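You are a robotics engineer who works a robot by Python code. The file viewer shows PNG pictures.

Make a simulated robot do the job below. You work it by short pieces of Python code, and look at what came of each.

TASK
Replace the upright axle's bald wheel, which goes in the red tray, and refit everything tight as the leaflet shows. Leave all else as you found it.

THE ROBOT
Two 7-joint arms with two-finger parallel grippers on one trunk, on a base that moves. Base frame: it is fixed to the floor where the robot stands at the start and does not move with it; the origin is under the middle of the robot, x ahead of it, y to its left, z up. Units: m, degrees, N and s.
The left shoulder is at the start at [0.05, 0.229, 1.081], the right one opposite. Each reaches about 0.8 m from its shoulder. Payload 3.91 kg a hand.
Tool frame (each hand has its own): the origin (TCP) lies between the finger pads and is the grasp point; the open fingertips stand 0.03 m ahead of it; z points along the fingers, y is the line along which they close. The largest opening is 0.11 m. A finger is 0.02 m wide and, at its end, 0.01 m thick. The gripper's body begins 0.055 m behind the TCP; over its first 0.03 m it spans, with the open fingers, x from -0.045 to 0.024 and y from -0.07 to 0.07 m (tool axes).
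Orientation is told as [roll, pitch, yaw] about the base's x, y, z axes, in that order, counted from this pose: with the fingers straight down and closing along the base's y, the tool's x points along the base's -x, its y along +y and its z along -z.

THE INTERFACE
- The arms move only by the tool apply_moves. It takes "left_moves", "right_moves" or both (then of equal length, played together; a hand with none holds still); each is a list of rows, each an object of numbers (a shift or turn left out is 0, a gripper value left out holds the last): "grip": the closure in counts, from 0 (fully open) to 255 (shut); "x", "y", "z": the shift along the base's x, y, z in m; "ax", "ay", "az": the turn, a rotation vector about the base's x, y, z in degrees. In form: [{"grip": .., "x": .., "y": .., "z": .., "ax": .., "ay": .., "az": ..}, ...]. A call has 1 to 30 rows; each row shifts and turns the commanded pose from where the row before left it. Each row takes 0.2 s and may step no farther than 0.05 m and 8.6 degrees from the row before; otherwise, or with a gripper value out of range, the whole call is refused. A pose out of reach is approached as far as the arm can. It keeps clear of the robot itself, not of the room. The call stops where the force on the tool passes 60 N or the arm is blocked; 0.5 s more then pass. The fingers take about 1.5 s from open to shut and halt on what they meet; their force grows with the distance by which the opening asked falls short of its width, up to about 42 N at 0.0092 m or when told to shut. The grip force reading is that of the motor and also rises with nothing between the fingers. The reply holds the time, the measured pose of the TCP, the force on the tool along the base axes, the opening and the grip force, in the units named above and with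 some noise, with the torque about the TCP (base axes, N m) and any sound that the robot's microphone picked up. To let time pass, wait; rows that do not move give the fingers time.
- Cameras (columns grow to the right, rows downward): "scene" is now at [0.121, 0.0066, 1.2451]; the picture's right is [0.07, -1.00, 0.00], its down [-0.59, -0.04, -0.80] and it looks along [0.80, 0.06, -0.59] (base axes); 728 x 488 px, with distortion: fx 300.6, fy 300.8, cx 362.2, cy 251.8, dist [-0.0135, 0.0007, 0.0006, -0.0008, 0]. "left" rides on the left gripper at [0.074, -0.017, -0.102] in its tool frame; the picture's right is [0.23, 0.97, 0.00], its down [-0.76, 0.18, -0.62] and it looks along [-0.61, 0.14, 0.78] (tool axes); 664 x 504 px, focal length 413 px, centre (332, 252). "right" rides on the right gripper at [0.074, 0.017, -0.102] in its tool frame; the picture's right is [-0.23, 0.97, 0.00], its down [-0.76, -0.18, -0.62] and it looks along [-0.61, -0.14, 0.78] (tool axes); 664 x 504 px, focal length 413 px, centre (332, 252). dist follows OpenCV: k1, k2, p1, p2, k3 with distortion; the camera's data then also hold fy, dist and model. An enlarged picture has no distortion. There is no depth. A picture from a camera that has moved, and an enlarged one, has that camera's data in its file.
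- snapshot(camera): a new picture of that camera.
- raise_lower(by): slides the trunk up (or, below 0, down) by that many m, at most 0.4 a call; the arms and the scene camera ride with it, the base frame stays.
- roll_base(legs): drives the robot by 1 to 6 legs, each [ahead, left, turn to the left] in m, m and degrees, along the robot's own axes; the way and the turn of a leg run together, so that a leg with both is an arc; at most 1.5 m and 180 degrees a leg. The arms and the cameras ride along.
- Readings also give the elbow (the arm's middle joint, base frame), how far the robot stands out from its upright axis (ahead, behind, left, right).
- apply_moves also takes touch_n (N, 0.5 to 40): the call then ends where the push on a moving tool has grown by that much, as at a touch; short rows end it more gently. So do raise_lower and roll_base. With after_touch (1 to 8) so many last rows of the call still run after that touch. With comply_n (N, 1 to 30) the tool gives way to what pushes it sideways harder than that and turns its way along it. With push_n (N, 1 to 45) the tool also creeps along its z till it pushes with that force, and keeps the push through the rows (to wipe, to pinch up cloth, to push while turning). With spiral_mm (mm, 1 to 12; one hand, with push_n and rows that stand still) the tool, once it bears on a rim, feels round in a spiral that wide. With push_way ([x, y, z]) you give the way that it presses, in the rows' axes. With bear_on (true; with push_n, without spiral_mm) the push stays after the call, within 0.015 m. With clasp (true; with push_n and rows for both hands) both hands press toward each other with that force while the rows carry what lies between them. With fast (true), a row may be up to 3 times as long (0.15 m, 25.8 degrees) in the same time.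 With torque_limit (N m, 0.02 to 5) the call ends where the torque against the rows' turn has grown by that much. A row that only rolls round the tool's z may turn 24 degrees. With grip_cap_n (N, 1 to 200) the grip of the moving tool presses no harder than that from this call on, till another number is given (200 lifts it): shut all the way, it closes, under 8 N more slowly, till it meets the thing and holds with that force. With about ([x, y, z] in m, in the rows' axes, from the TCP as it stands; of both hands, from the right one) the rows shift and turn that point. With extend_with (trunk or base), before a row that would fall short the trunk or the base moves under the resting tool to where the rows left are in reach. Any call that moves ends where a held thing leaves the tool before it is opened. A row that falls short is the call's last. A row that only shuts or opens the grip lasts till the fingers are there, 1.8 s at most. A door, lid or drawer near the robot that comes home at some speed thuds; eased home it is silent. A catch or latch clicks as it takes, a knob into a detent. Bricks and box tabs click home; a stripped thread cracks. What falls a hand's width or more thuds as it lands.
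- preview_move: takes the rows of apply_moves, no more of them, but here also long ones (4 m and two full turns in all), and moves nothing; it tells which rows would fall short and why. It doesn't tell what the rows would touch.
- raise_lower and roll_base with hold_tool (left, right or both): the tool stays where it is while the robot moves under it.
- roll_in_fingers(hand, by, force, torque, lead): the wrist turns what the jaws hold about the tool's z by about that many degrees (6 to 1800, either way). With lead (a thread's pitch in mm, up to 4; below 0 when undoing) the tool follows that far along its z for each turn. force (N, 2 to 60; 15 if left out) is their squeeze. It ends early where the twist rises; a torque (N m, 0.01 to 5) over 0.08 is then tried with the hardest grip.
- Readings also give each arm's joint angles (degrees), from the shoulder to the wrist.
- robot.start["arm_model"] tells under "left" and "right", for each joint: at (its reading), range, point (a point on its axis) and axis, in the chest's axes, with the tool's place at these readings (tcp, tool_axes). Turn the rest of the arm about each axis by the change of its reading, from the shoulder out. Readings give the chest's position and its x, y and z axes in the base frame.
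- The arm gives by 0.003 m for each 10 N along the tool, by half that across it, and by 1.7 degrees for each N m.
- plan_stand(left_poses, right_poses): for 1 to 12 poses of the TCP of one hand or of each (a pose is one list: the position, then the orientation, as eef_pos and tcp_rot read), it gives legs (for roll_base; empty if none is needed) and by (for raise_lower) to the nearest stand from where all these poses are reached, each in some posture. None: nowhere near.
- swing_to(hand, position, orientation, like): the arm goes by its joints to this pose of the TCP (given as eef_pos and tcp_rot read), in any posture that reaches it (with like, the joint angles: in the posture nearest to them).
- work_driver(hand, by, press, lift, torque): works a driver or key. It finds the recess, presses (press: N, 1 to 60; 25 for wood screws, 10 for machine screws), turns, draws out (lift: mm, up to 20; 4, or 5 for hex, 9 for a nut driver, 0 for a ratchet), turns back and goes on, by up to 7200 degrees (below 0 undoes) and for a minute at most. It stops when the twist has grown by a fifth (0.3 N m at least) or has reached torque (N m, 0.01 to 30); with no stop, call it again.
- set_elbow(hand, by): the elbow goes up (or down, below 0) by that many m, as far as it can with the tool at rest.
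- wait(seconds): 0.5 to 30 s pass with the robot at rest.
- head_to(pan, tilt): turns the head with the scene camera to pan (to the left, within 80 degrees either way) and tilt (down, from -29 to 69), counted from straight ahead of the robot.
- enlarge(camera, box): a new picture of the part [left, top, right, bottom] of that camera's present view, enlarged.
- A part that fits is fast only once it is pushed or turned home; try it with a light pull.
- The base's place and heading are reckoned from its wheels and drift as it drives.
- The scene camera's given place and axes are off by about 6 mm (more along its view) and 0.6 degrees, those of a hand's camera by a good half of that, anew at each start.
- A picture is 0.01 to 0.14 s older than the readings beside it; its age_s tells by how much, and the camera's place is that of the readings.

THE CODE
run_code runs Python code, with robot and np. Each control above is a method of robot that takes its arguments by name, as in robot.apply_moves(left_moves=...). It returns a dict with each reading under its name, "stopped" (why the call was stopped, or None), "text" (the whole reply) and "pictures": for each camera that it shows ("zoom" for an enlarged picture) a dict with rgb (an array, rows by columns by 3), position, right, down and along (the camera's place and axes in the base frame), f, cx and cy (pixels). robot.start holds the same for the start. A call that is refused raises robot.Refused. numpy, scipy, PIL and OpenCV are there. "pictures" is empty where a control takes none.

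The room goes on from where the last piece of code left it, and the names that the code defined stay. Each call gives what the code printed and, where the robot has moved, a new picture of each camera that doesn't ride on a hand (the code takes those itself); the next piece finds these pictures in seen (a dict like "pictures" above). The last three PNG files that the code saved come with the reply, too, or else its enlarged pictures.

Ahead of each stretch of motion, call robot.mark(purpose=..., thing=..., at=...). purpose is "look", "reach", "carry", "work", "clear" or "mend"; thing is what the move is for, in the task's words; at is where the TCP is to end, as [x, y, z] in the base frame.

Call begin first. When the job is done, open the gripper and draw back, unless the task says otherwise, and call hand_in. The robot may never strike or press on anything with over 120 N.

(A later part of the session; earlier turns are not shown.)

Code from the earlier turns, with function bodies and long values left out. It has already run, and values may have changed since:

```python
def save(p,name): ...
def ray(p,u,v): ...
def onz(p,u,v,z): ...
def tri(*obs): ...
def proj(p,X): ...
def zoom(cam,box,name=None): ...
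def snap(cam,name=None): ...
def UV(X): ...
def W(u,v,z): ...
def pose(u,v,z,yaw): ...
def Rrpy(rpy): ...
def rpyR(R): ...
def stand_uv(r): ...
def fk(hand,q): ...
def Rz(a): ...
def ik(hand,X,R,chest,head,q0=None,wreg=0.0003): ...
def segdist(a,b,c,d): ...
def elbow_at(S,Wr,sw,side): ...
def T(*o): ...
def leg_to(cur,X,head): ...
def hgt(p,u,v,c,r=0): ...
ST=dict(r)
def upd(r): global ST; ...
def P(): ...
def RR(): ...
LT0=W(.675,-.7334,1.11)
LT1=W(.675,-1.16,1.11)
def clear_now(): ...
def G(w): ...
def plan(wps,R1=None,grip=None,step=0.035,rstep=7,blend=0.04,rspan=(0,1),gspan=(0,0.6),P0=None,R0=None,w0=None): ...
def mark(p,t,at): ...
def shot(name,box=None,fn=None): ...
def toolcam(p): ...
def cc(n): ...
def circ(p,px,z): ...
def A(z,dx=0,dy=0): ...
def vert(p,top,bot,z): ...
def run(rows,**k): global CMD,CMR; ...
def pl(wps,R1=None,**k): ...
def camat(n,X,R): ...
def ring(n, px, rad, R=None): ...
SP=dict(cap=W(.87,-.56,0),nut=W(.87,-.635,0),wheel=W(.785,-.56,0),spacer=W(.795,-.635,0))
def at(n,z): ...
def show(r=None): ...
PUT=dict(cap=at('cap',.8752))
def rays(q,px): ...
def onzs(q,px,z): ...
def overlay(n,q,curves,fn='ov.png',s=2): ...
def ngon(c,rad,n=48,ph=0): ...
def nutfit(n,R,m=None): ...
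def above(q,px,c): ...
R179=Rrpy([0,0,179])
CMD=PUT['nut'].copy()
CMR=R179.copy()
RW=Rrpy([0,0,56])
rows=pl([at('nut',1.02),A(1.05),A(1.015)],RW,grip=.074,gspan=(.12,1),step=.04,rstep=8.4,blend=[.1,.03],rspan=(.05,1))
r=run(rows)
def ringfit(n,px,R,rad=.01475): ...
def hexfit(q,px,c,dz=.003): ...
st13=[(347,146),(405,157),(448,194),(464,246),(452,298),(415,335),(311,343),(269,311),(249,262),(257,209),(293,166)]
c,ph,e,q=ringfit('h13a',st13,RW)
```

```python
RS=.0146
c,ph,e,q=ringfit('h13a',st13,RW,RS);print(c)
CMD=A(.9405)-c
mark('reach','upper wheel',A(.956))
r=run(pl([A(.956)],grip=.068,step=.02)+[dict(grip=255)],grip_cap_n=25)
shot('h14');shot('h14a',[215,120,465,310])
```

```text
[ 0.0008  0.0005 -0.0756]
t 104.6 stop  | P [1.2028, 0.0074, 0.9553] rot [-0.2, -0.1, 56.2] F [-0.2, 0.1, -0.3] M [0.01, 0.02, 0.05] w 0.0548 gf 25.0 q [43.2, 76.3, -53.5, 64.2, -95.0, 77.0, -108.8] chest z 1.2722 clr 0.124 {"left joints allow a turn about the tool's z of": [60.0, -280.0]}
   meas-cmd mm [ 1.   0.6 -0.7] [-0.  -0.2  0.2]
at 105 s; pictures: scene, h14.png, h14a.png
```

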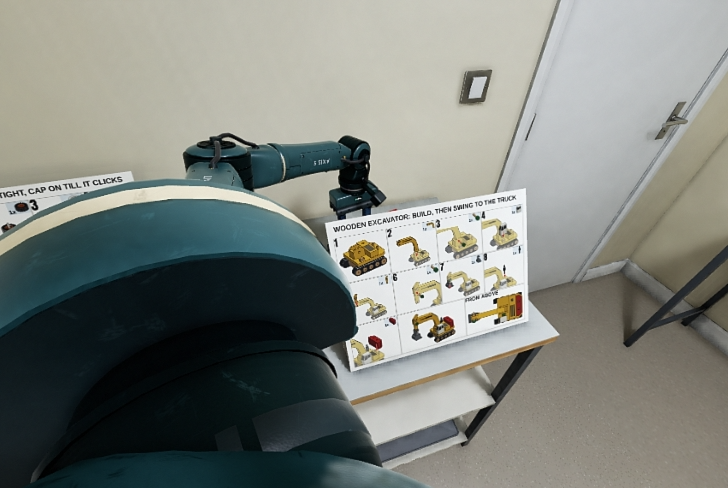

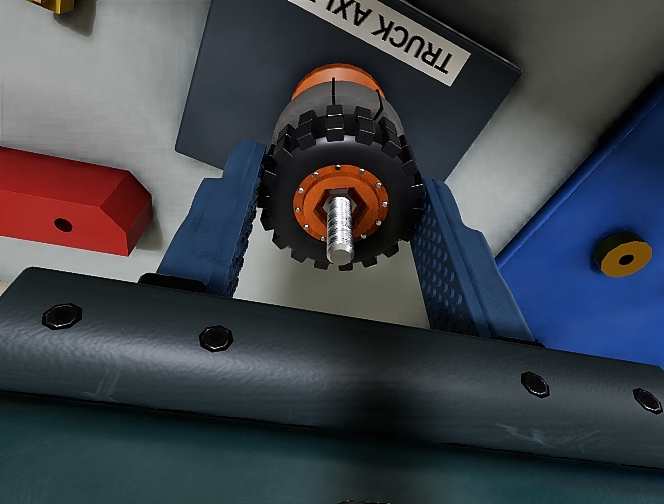

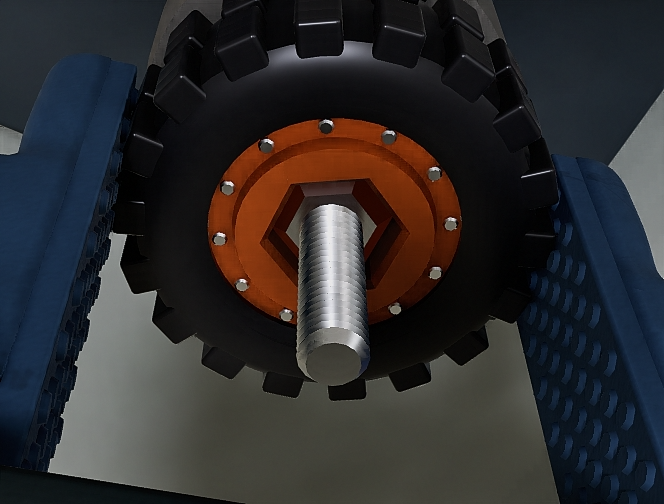

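```python
st14=[(325,126),(389,136),(434,173),(451,223),(435,272),(395,308),(286,314),(242,284),(219,238),(227,187),(266,145)]
REF14=ringfit('h14a',st14,RW,RS);print(REF14[:3])
mark('carry','upper wheel',at('wheel',.875))
r=run([dict(z=.003)]+[dict(z=.005)]*4,touch_n=10)
if not r['stopped']:
    shot('h15')
    r=run(pl([A(1.055),at('wheel',1.03),at('wheel',.883)],step=.035,blend=[.035,.1]))
    if not r['stopped']: r=run([dict(z=-.0012)]*14,touch_n=3)
shot('h16');shot('h16a',[215,120,465,310])
```

```text
(array([ 0.    , -0.    , -0.0158]), np.float64(13.6), np.float64(0.05))
t 106.0 stop  | P [1.2026, 0.0088, 0.9801] rot [-0.2, -0.1, 56.2] F [1.0, 0.3, -0.4] M [0.0, -0.02, 0.06] w 0.0548 gf 24.3 q [45.0, 77.8, -52.5, 65.8, -95.1, 80.0, -108.4] chest z 1.2722 clr 0.135 {"left joints allow a turn about the tool's z of": [60.0, -280.0]}
   meas-cmd mm [0.8 2.  1.1] [-0.  -0.2  0.2]
t 109.6 stop  | P [0.9529, 0.1529, 0.8831] rot [-0.2, -0.1, 56.2] F [-0.6, 0.6, -0.1] M [-0.02, -0.01, 0.02] w 0.0548 gf 24.5 q [46.6, 110.1, -109.0, 94.2, -70.1, 30.3, -124.0] chest z 1.2711 clr 0.21 {"left joints allow a turn about the tool's z of": [50.0, -360.0]}
   meas-cmd mm [0.5 2.  0.1] [-0.  -0.2  0.2]
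t 111.5 stop stopped in row 7 (left hand): the force on the tool changed by as much as was asked; the commanded pose now lies on the row's line, as far along as the tool got | P [0.9527, 0.1507, 0.878] rot [-0.2, -0.1, 56.2] F [0.1, 0.3, -0.3] M [-0.02, 0.0, 0.0] w 0.0548 gf 24.4 q [46.4, 109.4, -109.5, 94.0, -70.0, 29.5, -123.8] chest z 1.271 clr 0.209 {"left joints allow a turn about the tool's z of": [50.0, -360.0]}
   meas-cmd mm [ 0.3 -0.2 11.8] [-0.  -0.2  0.2]
at 111 s; pictures: scene, h15.png, h16.png, h16a.png
```

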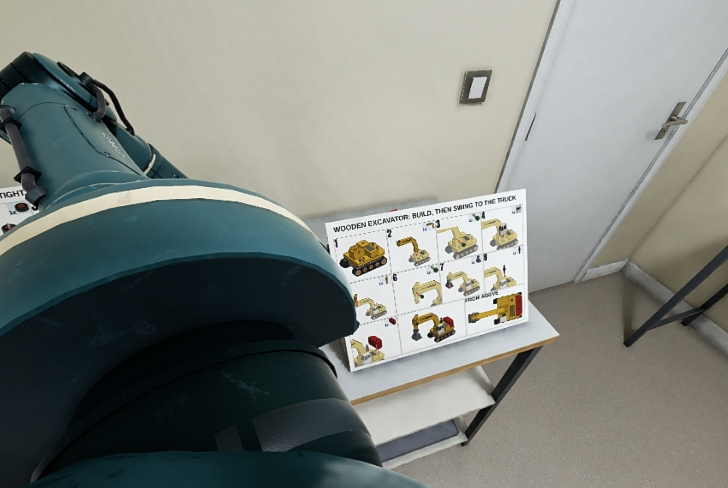

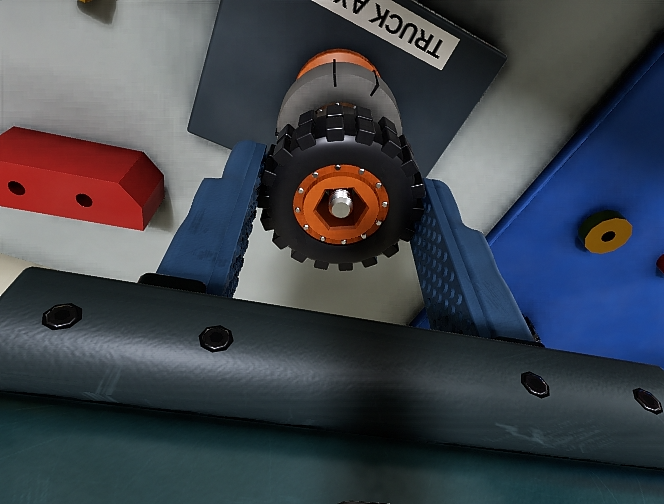

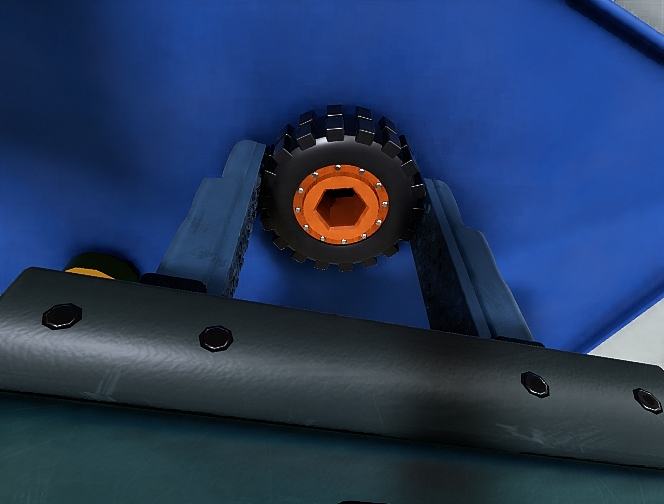

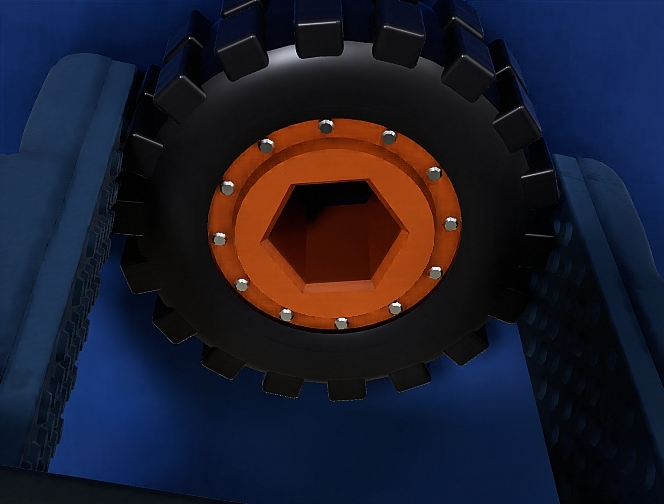

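```python
PUT['wheel']=at('wheel',.877);CMD=PUT['wheel'].copy();CMR=RW.copy()
mark('clear','upper wheel',at('wheel',.93))
r=run([dict(grip=G(.068))])
shot('h16b',[215,120,465,310])
mark('reach','spacer',A(1.005))
rows=pl([at('wheel',1.02),A(1.05),A(1.005)],RW,grip=.046,gspan=(.15,1),step=.04,blend=[.1,.03])
r=run(rows)
shot('h17');shot('h17a',[230,40,430,192])
```

```text
t 112.0 stop  | P [0.9527, 0.1508, 0.8779] rot [-0.2, -0.1, 56.2] F [-0.2, -0.1, 0.1] M [0.02, -0.01, 0.02] w 0.0686 gf 0.1 q [46.4, 109.4, -109.5, 94.0, -70.0, 29.5, -123.8] chest z 1.2711 clr 0.209 {'left_mean force': [0.19, -0.02, 0.22], 'right_mean force': [-0.02, 0.18, -0.09], "left joints allow a turn about the tool's z of": [50.0, -360.0]}
   meas-cmd mm [ 0.3 -0.1  0.9] [-0.  -0.2  0.2]
t 115.1 stop  | P [1.2019, 0.0081, 1.0074] rot [-0.2, -0.1, 56.2] F [0.8, 0.8, 0.9] M [0.0, -0.03, 0.0] w 0.0464 gf 0.0 q [42.7, 78.6, -45.6, 67.6, -96.9, 84.6, -108.0] chest z 1.2713 clr 0.144 {"left joints allow a turn about the tool's z of": [60.0, -280.0]}
   meas-cmd mm [0.1 1.3 2.4] [-0.  -0.2  0.2]
at 115 s; pictures: scene, h16b.png, h17.png, h17a.png
```

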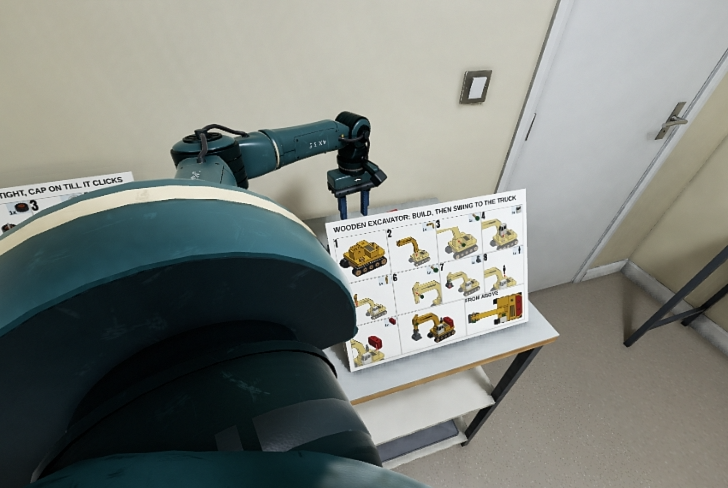

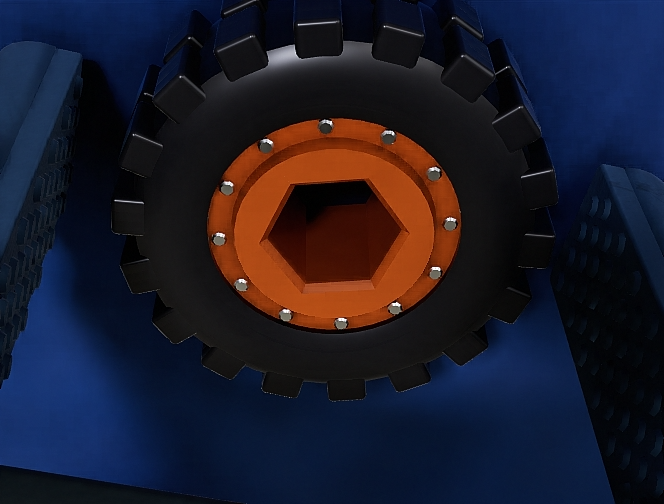

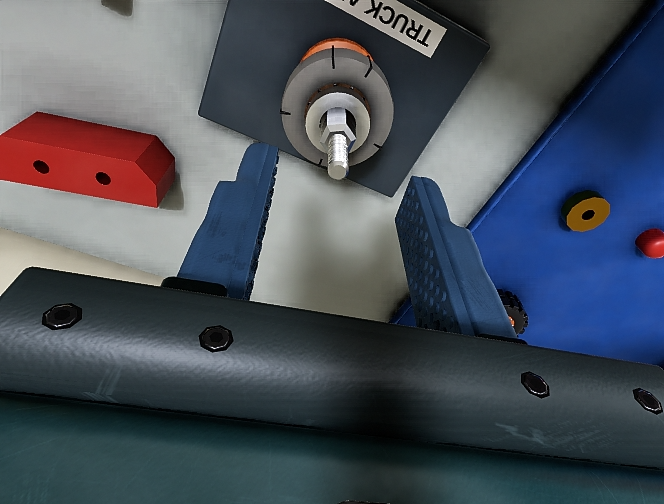

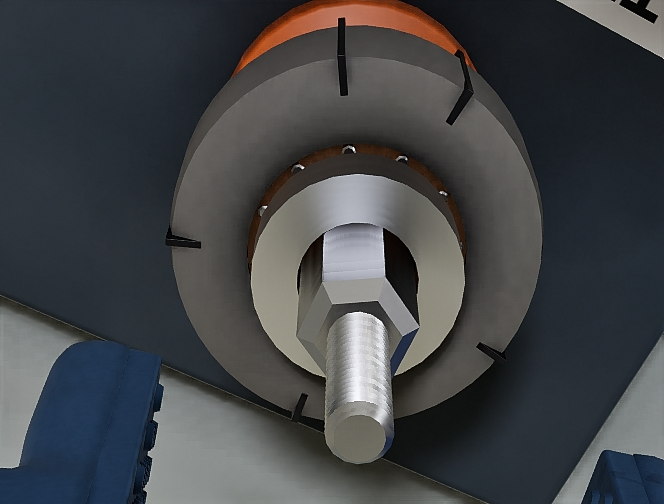

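```python
q14=camat('h14a',A(.956),RW);zs=above(q14,(332,365),A(0));print('stud top',zs)
q=camat('h17a',[0,0,1.0065],RW);c=onz(q,357,438,zs);print(c)
spo=[(358,174),(251,280),(465,275),(300,193),(420,192),(275,345),(440,342)]
for z in(.92,.923,.926):print(circ(q,spo,z)[:3])
st17=[(263,210),(298,168),(349,150),(402,159),(443,194)]
for z in(.905,.91,.915):print(circ(q,st17,z)[:3])
c0=np.r_[c[:2],0]
overlay('h17a',q,[ngon(c0+[0,0,zs],.003),ngon(c0+[0,0,zs-.0012],.004),ngon(c0+[0,0,.938],.0081,6,44),ngon(c0+[0,0,.923],.015),ngon(c0+[0,0,.915],.015),ngon(c0+[0,0,.911],.0146,12,14),ngon(c0+[0,0,.909],.0275)])
```

```text
stud top 0.9668836710542317
[ 0.0006 -0.0007  0.9669]
(array([ 0.0001, -0.0002,  0.92  ]), np.float64(0.015), np.float64(0.00011))
(array([-0.0003, -0.0013,  0.923 ]), np.float64(0.0148), np.float64(0.00011))
(array([-0.0006, -0.0025,  0.926 ]), np.float64(0.0146), np.float64(0.00011))
(array([0.0007, 0.0014, 0.905 ]), np.float64(0.0155), np.float64(2e-05))
(array([ 0.0001, -0.0003,  0.91  ]), np.float64(0.0152), np.float64(2e-05))
(array([-0.0005, -0.0021,  0.915 ]), np.float64(0.0148), np.float64(2e-05))
at 115 s; pictures: ov.png
```

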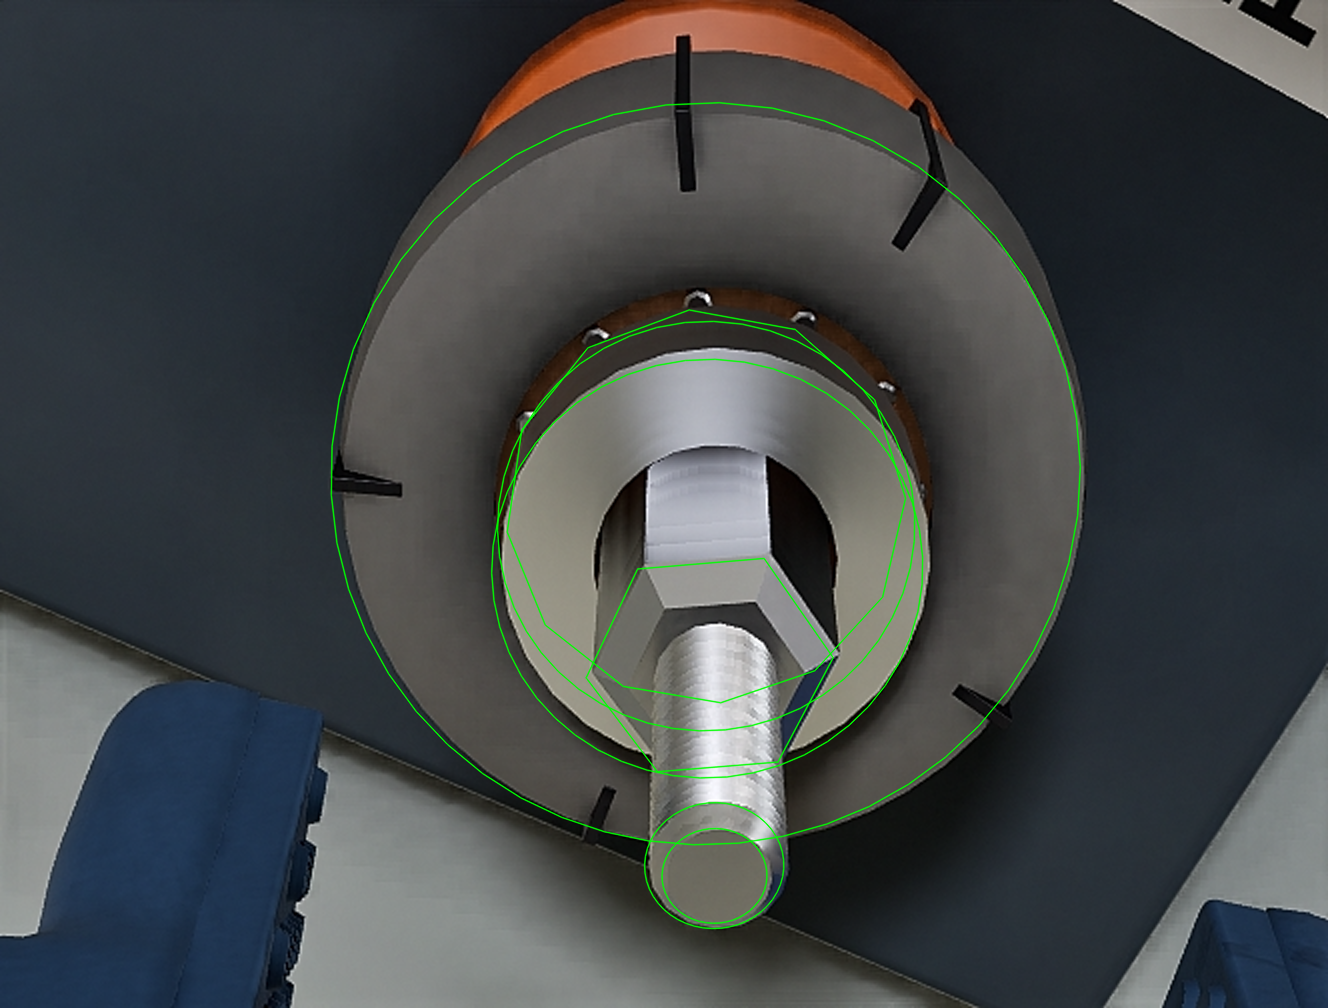

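```python
CMD=A(1.0065,-.0002,.0006)
mark('reach','spacer',A(.944))
r=run(pl([A(.944)],grip=.04,step=.02));shot('h18a',[215,120,465,310])
if not r['stopped'] and abs(r['left_force'][2])<3:
    r=run([dict(grip=255)],grip_cap_n=25)
shot('h18');shot('h18b',[215,120,465,310])
```

```text
t 116.7 stop  | P [1.2021, 0.0058, 0.9431] rot [-0.2, -0.1, 56.2] F [-0.1, 0.2, 0.7] M [-0.01, 0.01, 0.02] w 0.0402 gf 0.2 q [38.3, 74.2, -47.6, 62.6, -97.3, 76.9, -109.6] chest z 1.2713 clr 0.115 {"left joints allow a turn about the tool's z of": [60.0, -280.0]}
   meas-cmd mm [ 0.3 -1.  -0.9] [-0.  -0.2  0.2]
t 117.7 stop  | P [1.2021, 0.0059, 0.9431] rot [-0.1, 0.0, 56.1] F [-0.3, -0.3, 0.5] M [0.0, 0.0, 0.01] w 0.0283 gf 22.6 q [38.3, 74.2, -47.6, 62.7, -97.4, 76.9, -109.5] chest z 1.2713 clr 0.115 {'left_mean force': [0.12, 0.13, -0.08], 'right_mean force': [0.0, -0.01, -0.01], "left joints allow a turn about the tool's z of": [60.0, -280.0]}
   meas-cmd mm [ 0.3 -0.9 -0.9] [-0.1 -0.1  0.1]
at 118 s; pictures: scene, h18a.png, h18.png, h18b.png
```

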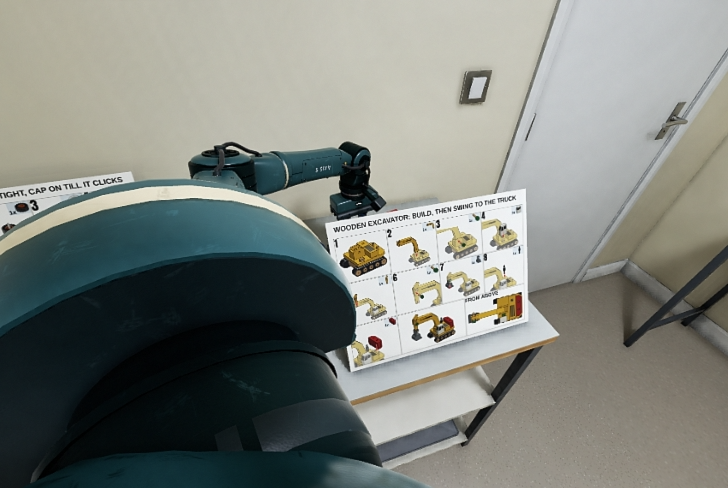

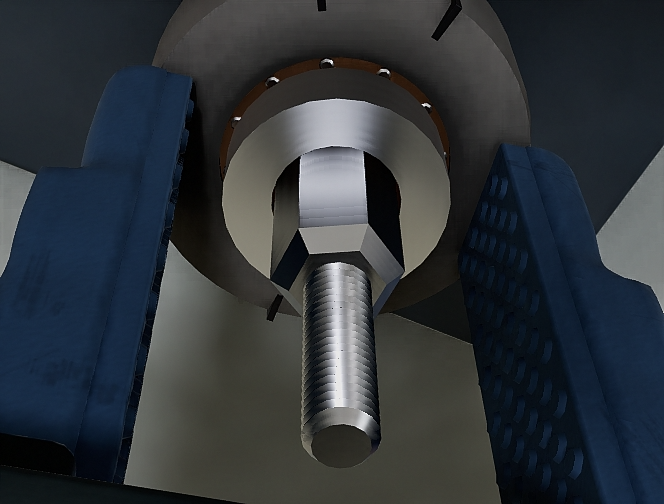

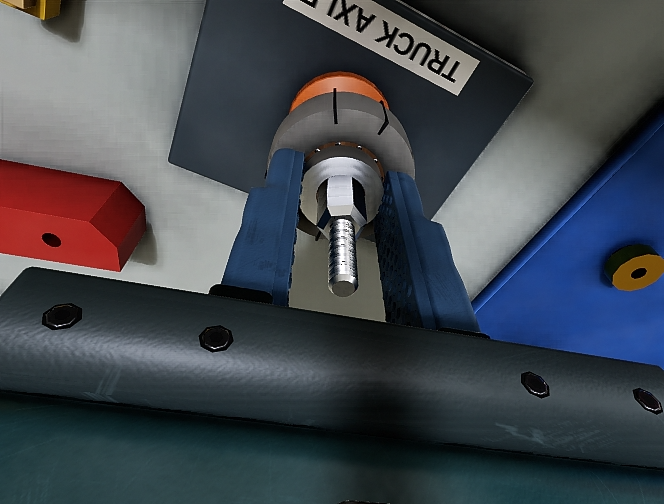

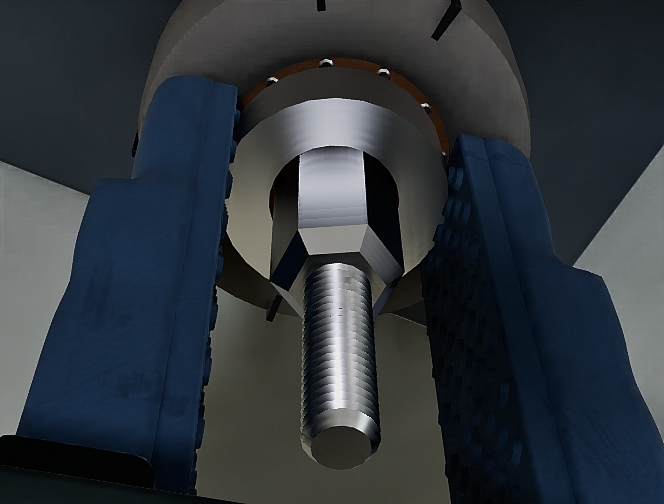

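```python
SP['spacer']=W(.80,-.64,0)
mark('carry','spacer',at('spacer',.875))
r=run([dict(z=.003)]+[dict(z=.005)]*5,touch_n=10)
if not r['stopped']:
    shot('h19');shot('h19a',[215,120,465,310])
    r=run(pl([A(1.055),at('spacer',1.03),at('spacer',.882)],step=.035,blend=[.035,.1]))
    if not r['stopped']: r=run([dict(z=-.0012)]*14,touch_n=3)
shot('h20');shot('h20a',[215,120,465,310])
```

```text
t 119.4 stop  | P [1.2032, 0.0068, 0.9716] rot [-0.2, -0.1, 56.1] F [-0.2, 0.0, 0.2] M [0.03, 0.0, 0.0] w 0.0283 gf 22.7 q [40.1, 76.4, -46.7, 65.1, -97.1, 80.3, -108.7] chest z 1.2713 clr 0.128 {"left joints allow a turn about the tool's z of": [60.0, -280.0]}
   meas-cmd mm [ 1.4  0.  -0.4] [-0.  -0.2  0.1]
t 122.5 stop  | P [1.0196, 0.1043, 0.8808] rot [-0.3, -0.1, 56.1] F [0.0, -0.2, 0.2] M [0.01, 0.0, 0.02] w 0.0283 gf 22.1 q [34.1, 102.1, -89.5, 90.8, -74.1, 36.0, -113.2] chest z 1.2724 clr 0.157 {"left joints allow a turn about the tool's z of": [60.0, -290.0]}
   meas-cmd mm [ 0.4 -0.1 -1.2] [-0.1 -0.3  0.1]
t 124.7 stop stopped in row 9 (left hand): the force on the tool changed by as much as was asked; the commanded pose now lies on the row's line, as far along as the tool got | P [1.0192, 0.1043, 0.8739] rot [-0.2, -0.1, 56.1] F [-1.0, 0.1, 0.5] M [-0.02, 0.01, 0.03] w 0.0283 gf 22.4 q [33.8, 101.1, -90.0, 89.9, -73.9, 35.3, -113.3] chest z 1.2724 clr 0.158 {"left joints allow a turn about the tool's z of": [60.0, -290.0]}
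   meas-cmd mm [ 0.  -0.1  8.7] [-0.  -0.2  0.1]
at 125 s; pictures: scene, h19a.png, h20.png, h20a.png
```

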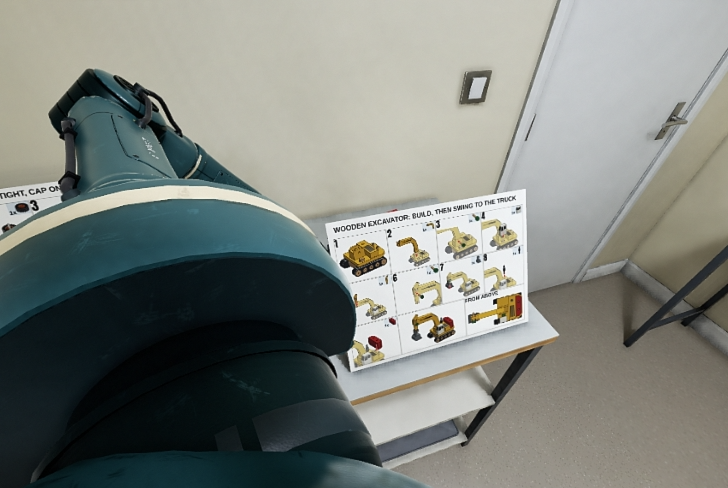

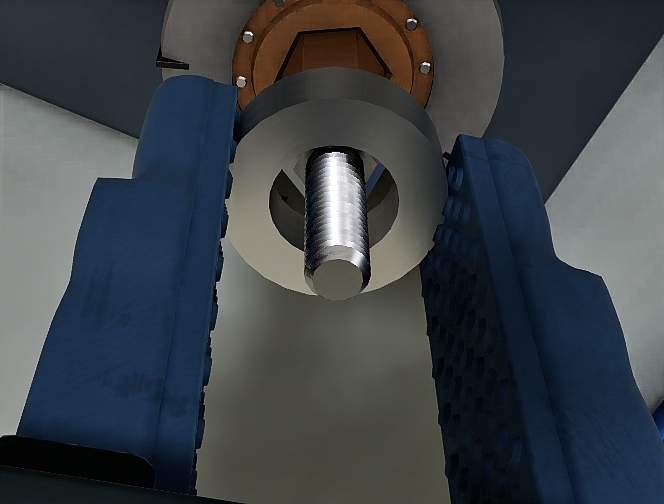

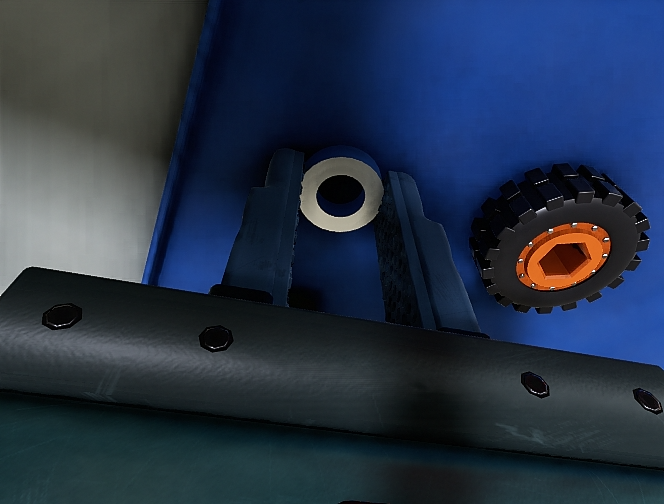

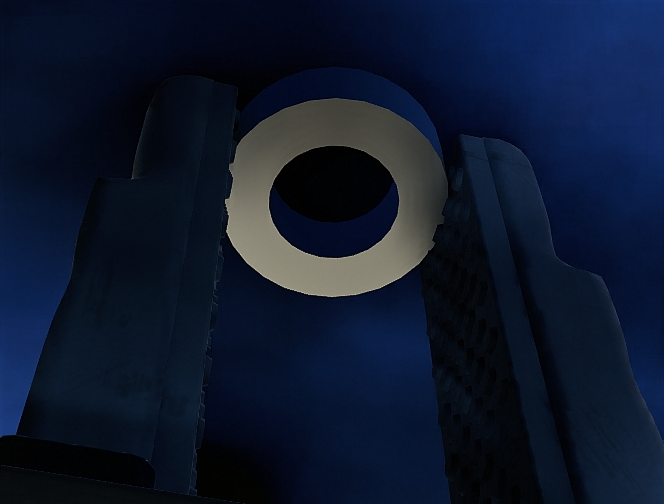

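```python
PUT['spacer']=at('spacer',.874);CMD=PUT['spacer'].copy();CMR=RW.copy()
mark('clear','spacer',at('spacer',.93))
r=run([dict(grip=G(.042))])
shot('h20b',[215,120,465,310])
mark('reach','bald wheel',A(1.005))
rows=pl([at('spacer',1.02),A(1.05),A(1.005)],RW,grip=.07,gspan=(.15,1),step=.04,blend=[.1,.03])
r=run(rows)
shot('h21');shot('h21a',[230,40,430,192])
```

```text
t 125.2 stop  | P [1.019, 0.1048, 0.8738] rot [-0.2, -0.1, 56.1] F [0.4, 0.1, -0.5] M [0.01, -0.01, 0.01] w 0.0425 gf 0.1 q [33.8, 101.0, -89.8, 90.0, -74.1, 35.4, -113.0] chest z 1.2724 clr 0.156 {'left_mean force': [-0.04, 0.1, -0.09], 'right_mean force': [0.15, -0.14, -0.23], "left joints allow a turn about the tool's z of": [60.0, -290.0]}
   meas-cmd mm [-0.2  0.4 -0.2] [-0.  -0.2  0.1]
t 128.0 stop  | P [1.2036, 0.008, 1.0065] rot [-0.2, -0.1, 56.1] F [-0.8, 0.2, -0.2] M [0.01, -0.05, 0.0] w 0.0701 gf 0.0 q [41.4, 77.8, -43.6, 67.2, -97.9, 85.0, -108.1] chest z 1.2735 clr 0.143 {"left joints allow a turn about the tool's z of": [60.0, -280.0]}
   meas-cmd mm [1.8 1.2 1.5] [-0.  -0.2  0.1]
at 128 s; pictures: scene, h20b.png, h21.png, h21a.png
```

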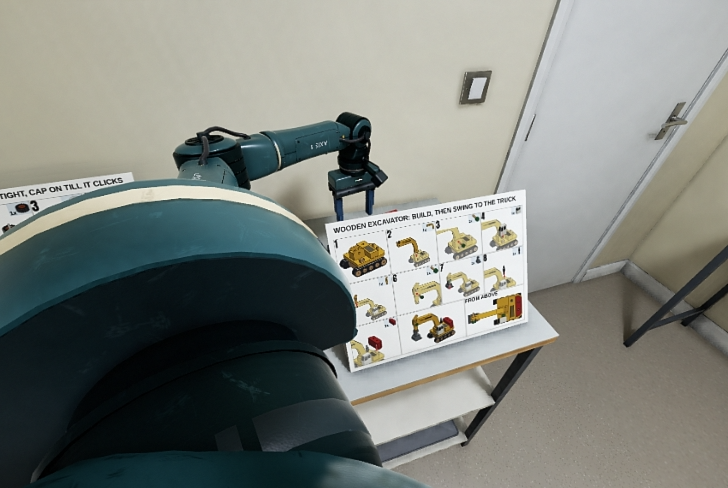

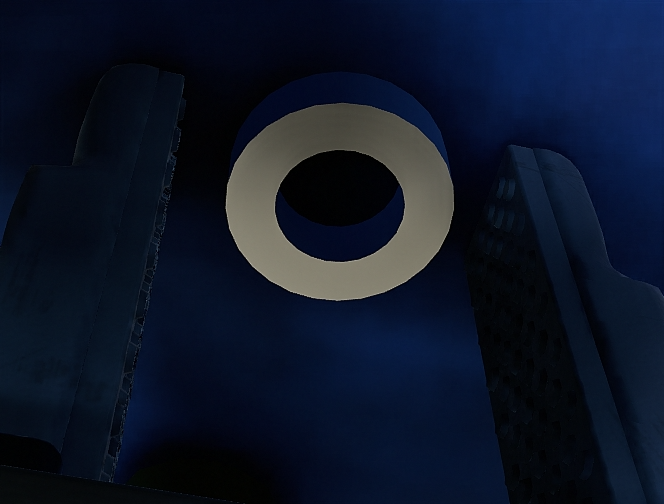

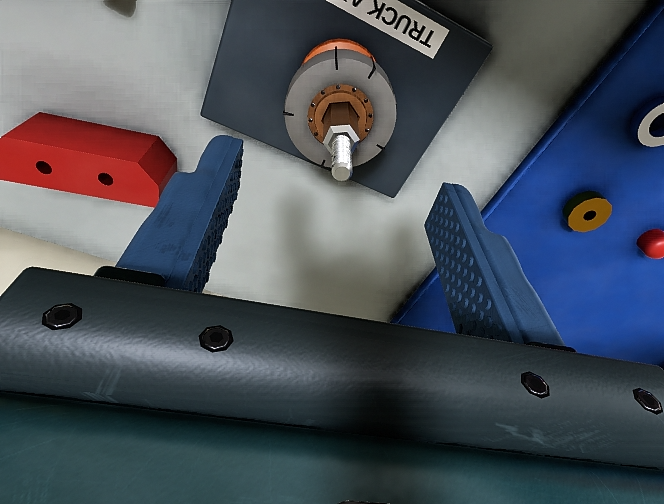

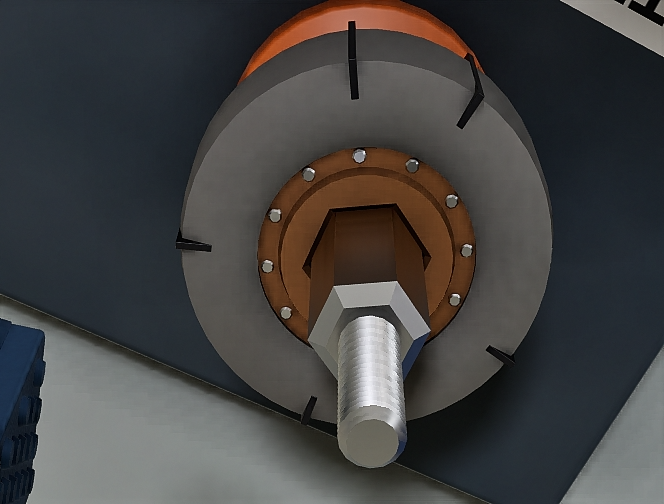

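```python
st21=[(359,156),(412,165),(452,200),(467,250),(455,299),(286,312),(267,266),(275,215),(309,173)]
c,ph,e,q=ringfit('h21a',st21,RW,RS);print(c,ph,e,P()+c)
q=camat('h21a',[0,0,1.0065],RW);c2=onz(q,370,443,zs);print(c2,circ(q,st21,.9095)[:2])
print('shaft hex',hexfit(q,[(333,286),(397,280),(431,330),(309,341)],np.r_[c2[:2],.938],0))
CMD=A(1.0065,-c2[0],-c2[1])
mark('reach','bald wheel',A(.926))
r=run(pl([A(.99),A(.926)],step=.022,blend=.015)+[dict(grip=255)],grip_cap_n=25)
shot('h22');shot('h22a',[215,120,465,310])
RED=W(.578,-.567,0);SP['red']=RED
rows=pl([A(1.06),W(.80,-.60,1.03),at('red',.99),at('red',.885)],Rrpy([0,0,40]),step=.04,blend=[.035,.1,.08],rspan=(.3,.9))
print(len(rows),robot.preview_move(left_moves=rows)['text'])
```

```text
[-0.0013 -0.     -0.0952] 13.8 0.05 [1.2023 0.008  0.9113]
[-0.0005  0.0004  0.9669] (array([-0.0011,  0.0006,  0.9095]), np.float64(0.0147))
shaft hex (np.float64(42.9), array([0.0083, 0.0087, 0.0086, 0.0075]))
t 130.6 stop  | P [1.2019, 0.0081, 0.9249] rot [-0.2, -0.2, 56.1] F [-0.1, -0.8, -0.1] M [-0.02, -0.02, -0.03] w 0.0546 gf 22.7 q [36.0, 72.2, -46.2, 60.3, -98.5, 75.3, -110.6] chest z 1.2733 clr 0.106 {"left joints allow a turn about the tool's z of": [60.0, -280.0]}
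   meas-cmd mm [ 0.1  1.3 -1.1] [ 0.1 -0.3  0.1]
19 every row is in reach
at 131 s; pictures: scene, h22.png, h22a.png
```

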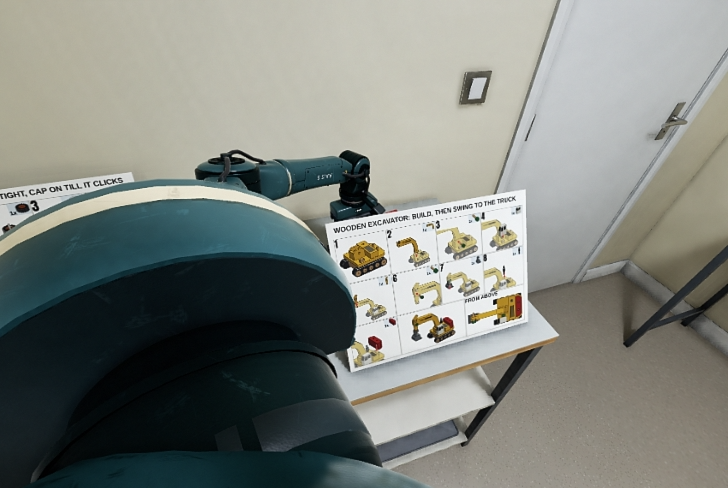

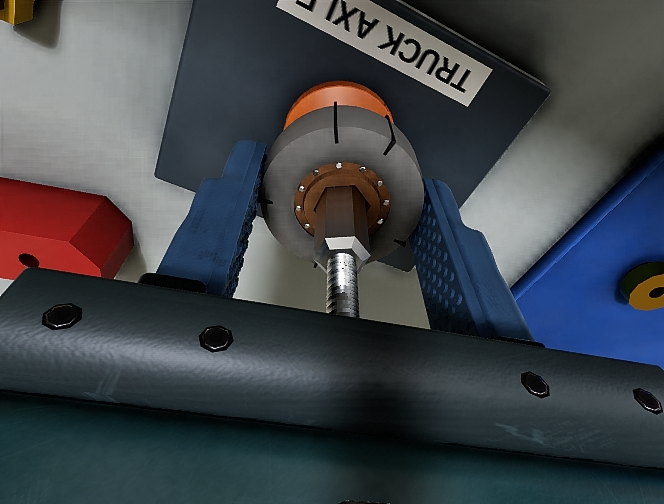

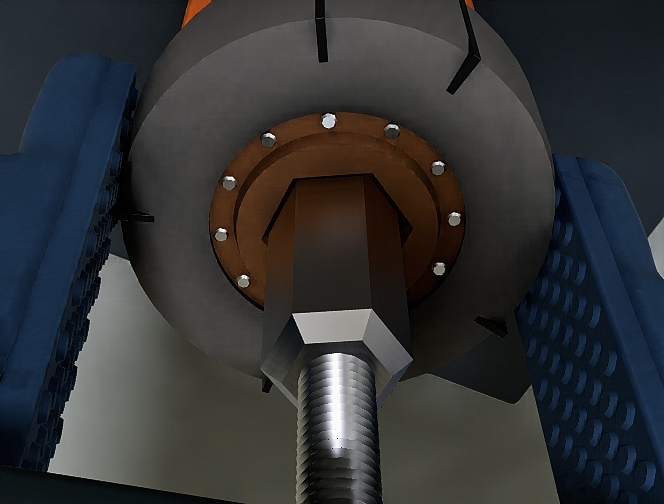

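```python
SP['red']=W(.582,-.568,0)
mark('carry','bald wheel',at('red',.877))
r=run([dict(z=.003)]+[dict(z=.005)]*10,touch_n=10)
if not r['stopped']:
    shot('h23')
    r=run(pl([A(1.06),W(.80,-.60,1.03),at('red',.99),at('red',.915)],Rrpy([0,0,45]),step=.04,blend=[.035,.1,.07],rspan=(.3,.9)))
shot('h24')
```

```text
t 133.2 stop  | P [1.2032, 0.0091, 0.9769] rot [-0.1, -0.1, 56.0] F [-0.6, 0.9, 0.1] M [-0.01, -0.01, -0.01] w 0.0547 gf 22.3 q [39.1, 76.5, -44.6, 65.5, -97.8, 81.3, -108.7] chest z 1.2733 clr 0.131 {"left joints allow a turn about the tool's z of": [60.0, -280.0]}
   meas-cmd mm [ 1.4  2.3 -2.1] [ 0.  -0.1 -0. ]
t 137.1 stop  | P [0.8147, 0.0042, 0.9145] rot [-0.1, 0.3, 45.2] F [-0.7, -0.6, -1.2] M [0.01, 0.02, 0.02] w 0.0547 gf 22.3 q [49.7, 122.3, -120.5, 137.4, -136.0, 33.1, -70.5] chest z 1.2722 clr 0.19 {"left joints allow a turn about the tool's z of": [140.0, -270.0]}
   meas-cmd mm [ 1.5  1.3 -0.5] [-0.3  0.1  0.2]
at 137 s; pictures: scene, h23.png, h24.png
```

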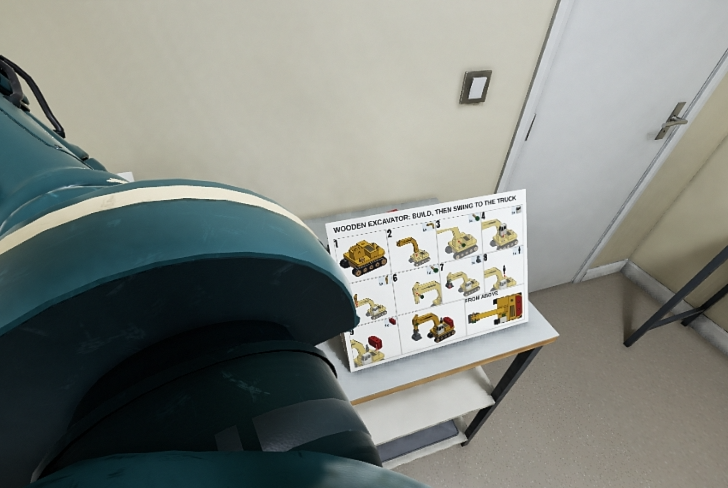

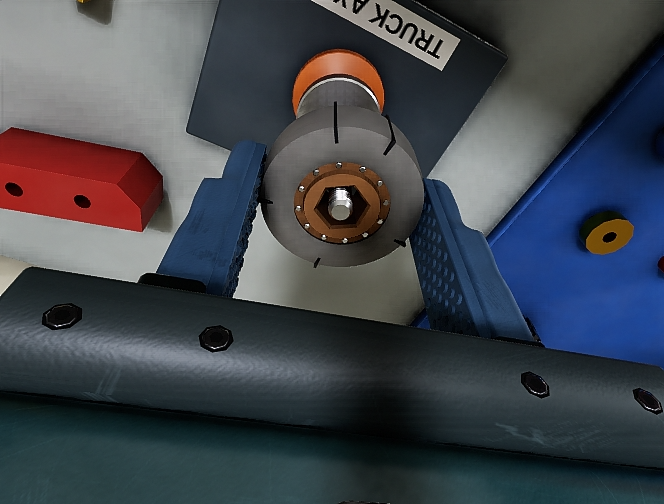

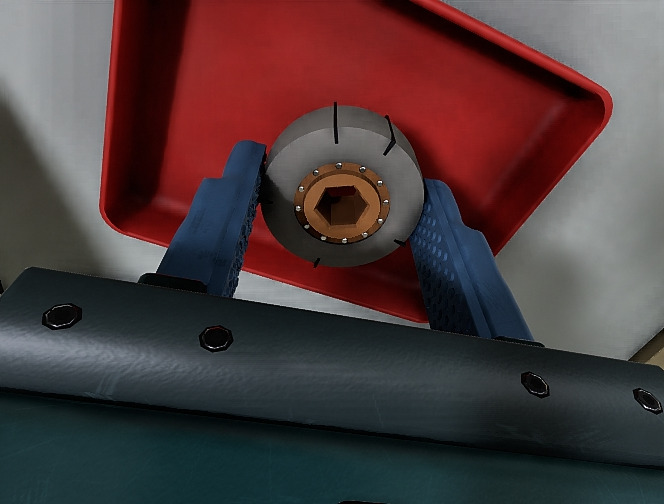

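```python
q=cc('h24');print([UV(onz(q,*a,.868)) for a in((103,222),(610,97),(437,327))])
r=run(pl([at('red',.884)],step=.015))
r=run([dict(z=-.0012)]*14,touch_n=3)
shot('h25')
if r['stopped']:
    mark('clear','bald wheel',at('red',.93))
    r=run([dict(grip=G(.072))])
shot('h25b')
SPARE=np.array([1.1423,.2504,.861])
def Rtilt(yaw,t): return Rrpy([0,-t,yaw])
for yaw in (26,46,56,86):
  for t in (0,8,12,16,20):
    R=Rtilt(yaw,t);X=SPARE+[0,0,-.008]-R[:,2]*.0245
    rows=pl([at('red',.99),X+[0,0,.12],X],R,step=.04,blend=[.07,.08],rspan=(.1,.85))
    q_,e,pts=ik('left',X,R,np.array(ST['chest position']),-30.1,[40,85,-90,50,-70,45,-140])
    print(yaw,t,q_.round(0),round(e,4),robot.preview_move(left_moves=rows)['text'][:330].replace('\n',' / '))
```

```text
[array([ 0.634 , -0.6607,  0.868 ]), array([ 0.5353, -0.4822,  0.868 ]), array([ 0.6624, -0.4941,  0.868 ])]
t 138.4 stop  | P [0.813, 0.0041, 0.8829] rot [-0.1, 0.3, 45.2] F [0.3, -0.4, -0.4] M [-0.03, 0.02, 0.02] w 0.0547 gf 22.4 q [55.0, 116.5, -128.2, 133.0, -142.8, 32.5, -64.1] chest z 1.2721 clr 0.194 {"left joints allow a turn about the tool's z of": [140.0, -270.0]}
   meas-cmd mm [-0.2  1.2 -1.1] [-0.3  0.1  0.2]
t 140.1 stop stopped in row 6 (left hand): the force on the tool changed by as much as was asked; the commanded pose now lies on the row's line, as far along as the tool got | P [0.8145, 0.0041, 0.8784] rot [-0.1, 0.2, 45.2] F [0.0, 0.0, 0.0] M [0.01, -0.02, -0.02] w 0.0547 gf 22.6 q [55.9, 115.5, -129.5, 132.2, -143.9, 32.4, -62.9] chest z 1.2721 clr 0.194 {"left joints allow a turn about the tool's z of": [140.0, -270.0]}
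   meas-cmd mm [ 1.3  1.2 11.2] [-0.2  0.1  0.2]
t 140.8 stop  | P [0.8145, 0.0042, 0.8784] rot [-0.1, 0.2, 45.2] F [0.6, 0.9, 0.5] M [0.01, -0.01, -0.01] w 0.0716 gf 0.0 q [55.9, 115.5, -129.5, 132.2, -143.9, 32.4, -62.9] chest z 1.2721 clr 0.194 {'left_mean force': [0.11, -0.13, -0.04], 'right_mean force': [-0.37, -0.19, -0.54], "left joints allow a turn about the tool's z of": [140.0, -270.0]}
   meas-cmd mm [0.  0.1 0. ] [0. 0. 0.]
26 0 [   4.   74.  -21.   34.  -90.   63. -172.] 0.033 left hand would fall short: row 14, 15, 16, 17 (row 14: joint 1, 5 at its end (1 is at the shoulder); short by 0.025 m and 1.0 degrees; the last pose is in reach with the trunk moved by -0.1 m; with extend_with the robot looks for a place from which the rows are in reach)
26 8 [  -9.   74.   -8.   39.  -90.   57. -172.] 0.0174 left hand would fall short: row 15, 16, 17 (row 15: joint 1, 5 at its end (1 is at the shoulder); short by 0.033 m and 0.0 degrees; another posture of the arm reaches the last pose; with extend_with the robot looks for a place from which the rows are in reach)
26 12 [ -17.   74.   -1.   42.  -90.   53. -172.] 0.0104 left hand would fall short: row 15, 16, 17 (row 15: joint 1, 5 at its end (1 is at the shoulder); short by 0.015 m and 0.0 degrees; another posture of the arm reaches the last pose; with extend_with the robot looks for a place from which the rows are in reach)
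26 16 [ -24.   73.    5.   45.  -90.   49. -172.] 0.004 left hand would fall short: row 16, 17 (row 16: joint 3, 7 at its end (1 is at the shoulder); short by 0.027 m and 0.0 degrees; another posture of the arm reaches the last pose; with extend_with the robot looks for a place from which the rows are in reach)
26 20 [ -34.   79.   -2.   48.  -74.   37. -172.] 0.0 left hand would fall short: row 16, 17 (row 16: joint 3, 7 at its end (1 is at the shoulder); short by 0.009 m and 0.0 degrees; another posture of the arm reaches the last pose; with extend_with the robot looks for a place from which the rows are in reach)
46 0 [  31.   68.  -36.    9.  -91.   68. -172.] 0.0165 left hand would fall short: row 15, 16, 17 (row 15: joint 7 at its end (1 is at the shoulder); short by 0.02 m and 0.0 degrees; the last pose is in reach with the trunk moved by -0.1 m; with extend_with the robot looks for a place from which the rows are in reach)
46 8 [  35.   75.  -80.   23.  -53.   55. -166.] 0.0 every row is in reach
46 12 [  35.   81.  -86.   36.  -54.   45. -159.] 0.0 every row is in reach
46 16 [  36.   84.  -89.   44.  -59.   38. -152.] 0.0 every row is in reach
46 20 [  37.   87.  -91.   50.  -66.   32. -144.] 0.0 every row is in reach
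56 0 [  38.   68.  -77.    8.  -55.   65. -164.] 0.0165 left hand would fall short: row 15, 16 (row 15: joint 4 at its end (1 is at the shoulder); short by 0.02 m and 0.0 degrees; the last pose is in reach with the trunk moved by -0.1 m; with extend_with the robot looks for a place from which the rows are in reach)
56 8 [  36.   74.  -82.   22.  -55.   56. -155.] 0.0 every row is in reach
56 12 [  37.   80.  -87.   35.  -58.   47. -147.] 0.0 every row is in reach
56 16 [  38.   83.  -90.   43.  -64.   41. -139.] 0.0 every row is in reach
56 20 [  39.   85.  -91.   49.  -73.   36. -129.] 0.0 every row is in reach
86 0 [  38.   68.  -78.    8.  -54.   65. -134.] 0.0165 left hand would fall short: row 15, 16, 17 (row 15: the arm is stretched; short by 0.02 m and 0.0 degrees; the last pose is in reach with the trunk moved by -0.1 m; with extend_with the robot looks for a place from which the rows are in reach)
86 8 [  41.   67.  -82.    8.  -60.   62. -129.] 0.0019 every row is in reach
86 12 [  42.   74.  -88.   24.  -64.   56. -118.] 0.0 every row is in reach
86 16 [  44.   77.  -91.   32.  -71.   52. -109.] 0.0 every row is in reach
86 20 [  45.   78.  -92.   38.  -79.   50. -100.] 0.0 every row is in reach
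at 141 s; pictures: scene, h25.png, h25b.png
```

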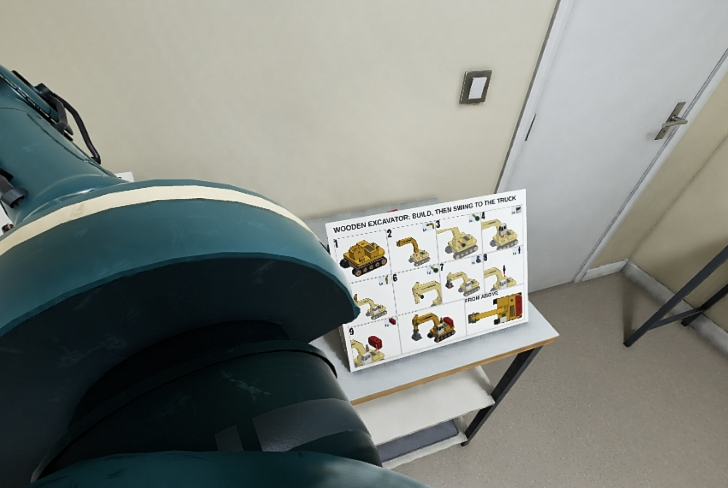

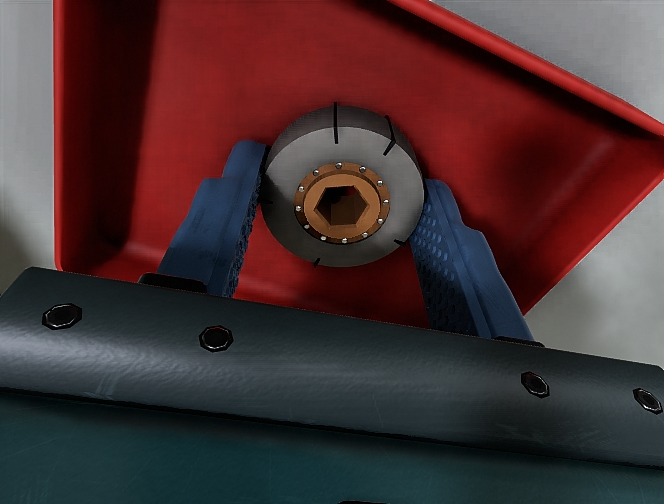

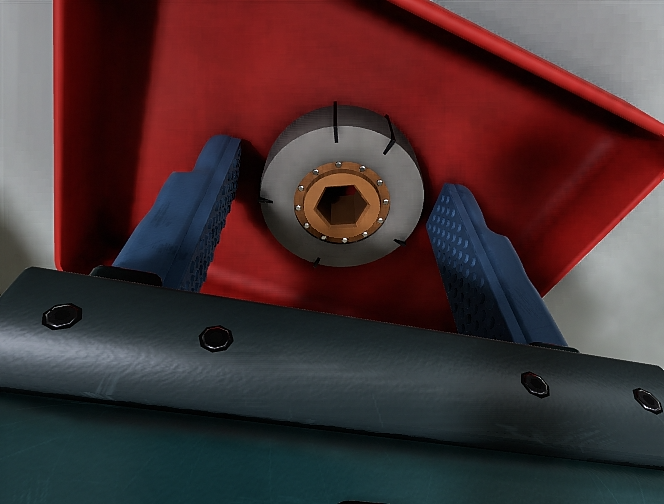

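```python
RSP=Rtilt(54.3,12)
XS=SPARE+[0,0,-.0075]-RSP[:,2]*.024
RA=Rtilt(24,12);XA=A(.902)-RA[:,2]*.024
q_,e,pts=ik('left',XA,RA,np.array(ST['chest position']),-30.1,[36,72,-46,60,-98,75,-140]);print(q_.round(0),e,min(segdist(pts[1],pts[3],LT0,LT1),segdist(pts[3],pts[5],LT0,LT1)))
CMD=np.array([.8140,.0038,.878]);CMR=Rrpy([-.1,.2,45.1])
mark('reach','spare wheel',XS+[0,0,.04])
rows=pl([at('red',.99),XS+[0,0,.12],XS+[0,0,.04]],RSP,step=.04,blend=[.07,.07],rspan=(.12,.9))
print(robot.preview_move(left_moves=rows)['text'])
r=run(rows)
shot('h26');shot('h26a',[215,40,465,230])
```

```text
[  29.   80.  -49.   76. -104.   62. -129.] 4.835457068694749e-09 0.10446171092359097
every row is in reach
t 144.5 stop  | P [1.1397, 0.2455, 0.9156] rot [-0.2, -12.3, 54.3] F [-0.3, -0.9, 0.9] M [0.01, 0.02, -0.01] w 0.0716 gf 0.1 q [34.6, 87.4, -78.9, 44.5, -64.9, 48.8, -143.3] chest z 1.2725 clr 0.209 {"left joints allow a turn about the tool's z of": [30.0, -310.0]}
   meas-cmd mm [ 0.3 -0.8 -1.4] [ 0.1 -0.3 -0. ]
at 144 s; pictures: scene, h26.png, h26a.png
```

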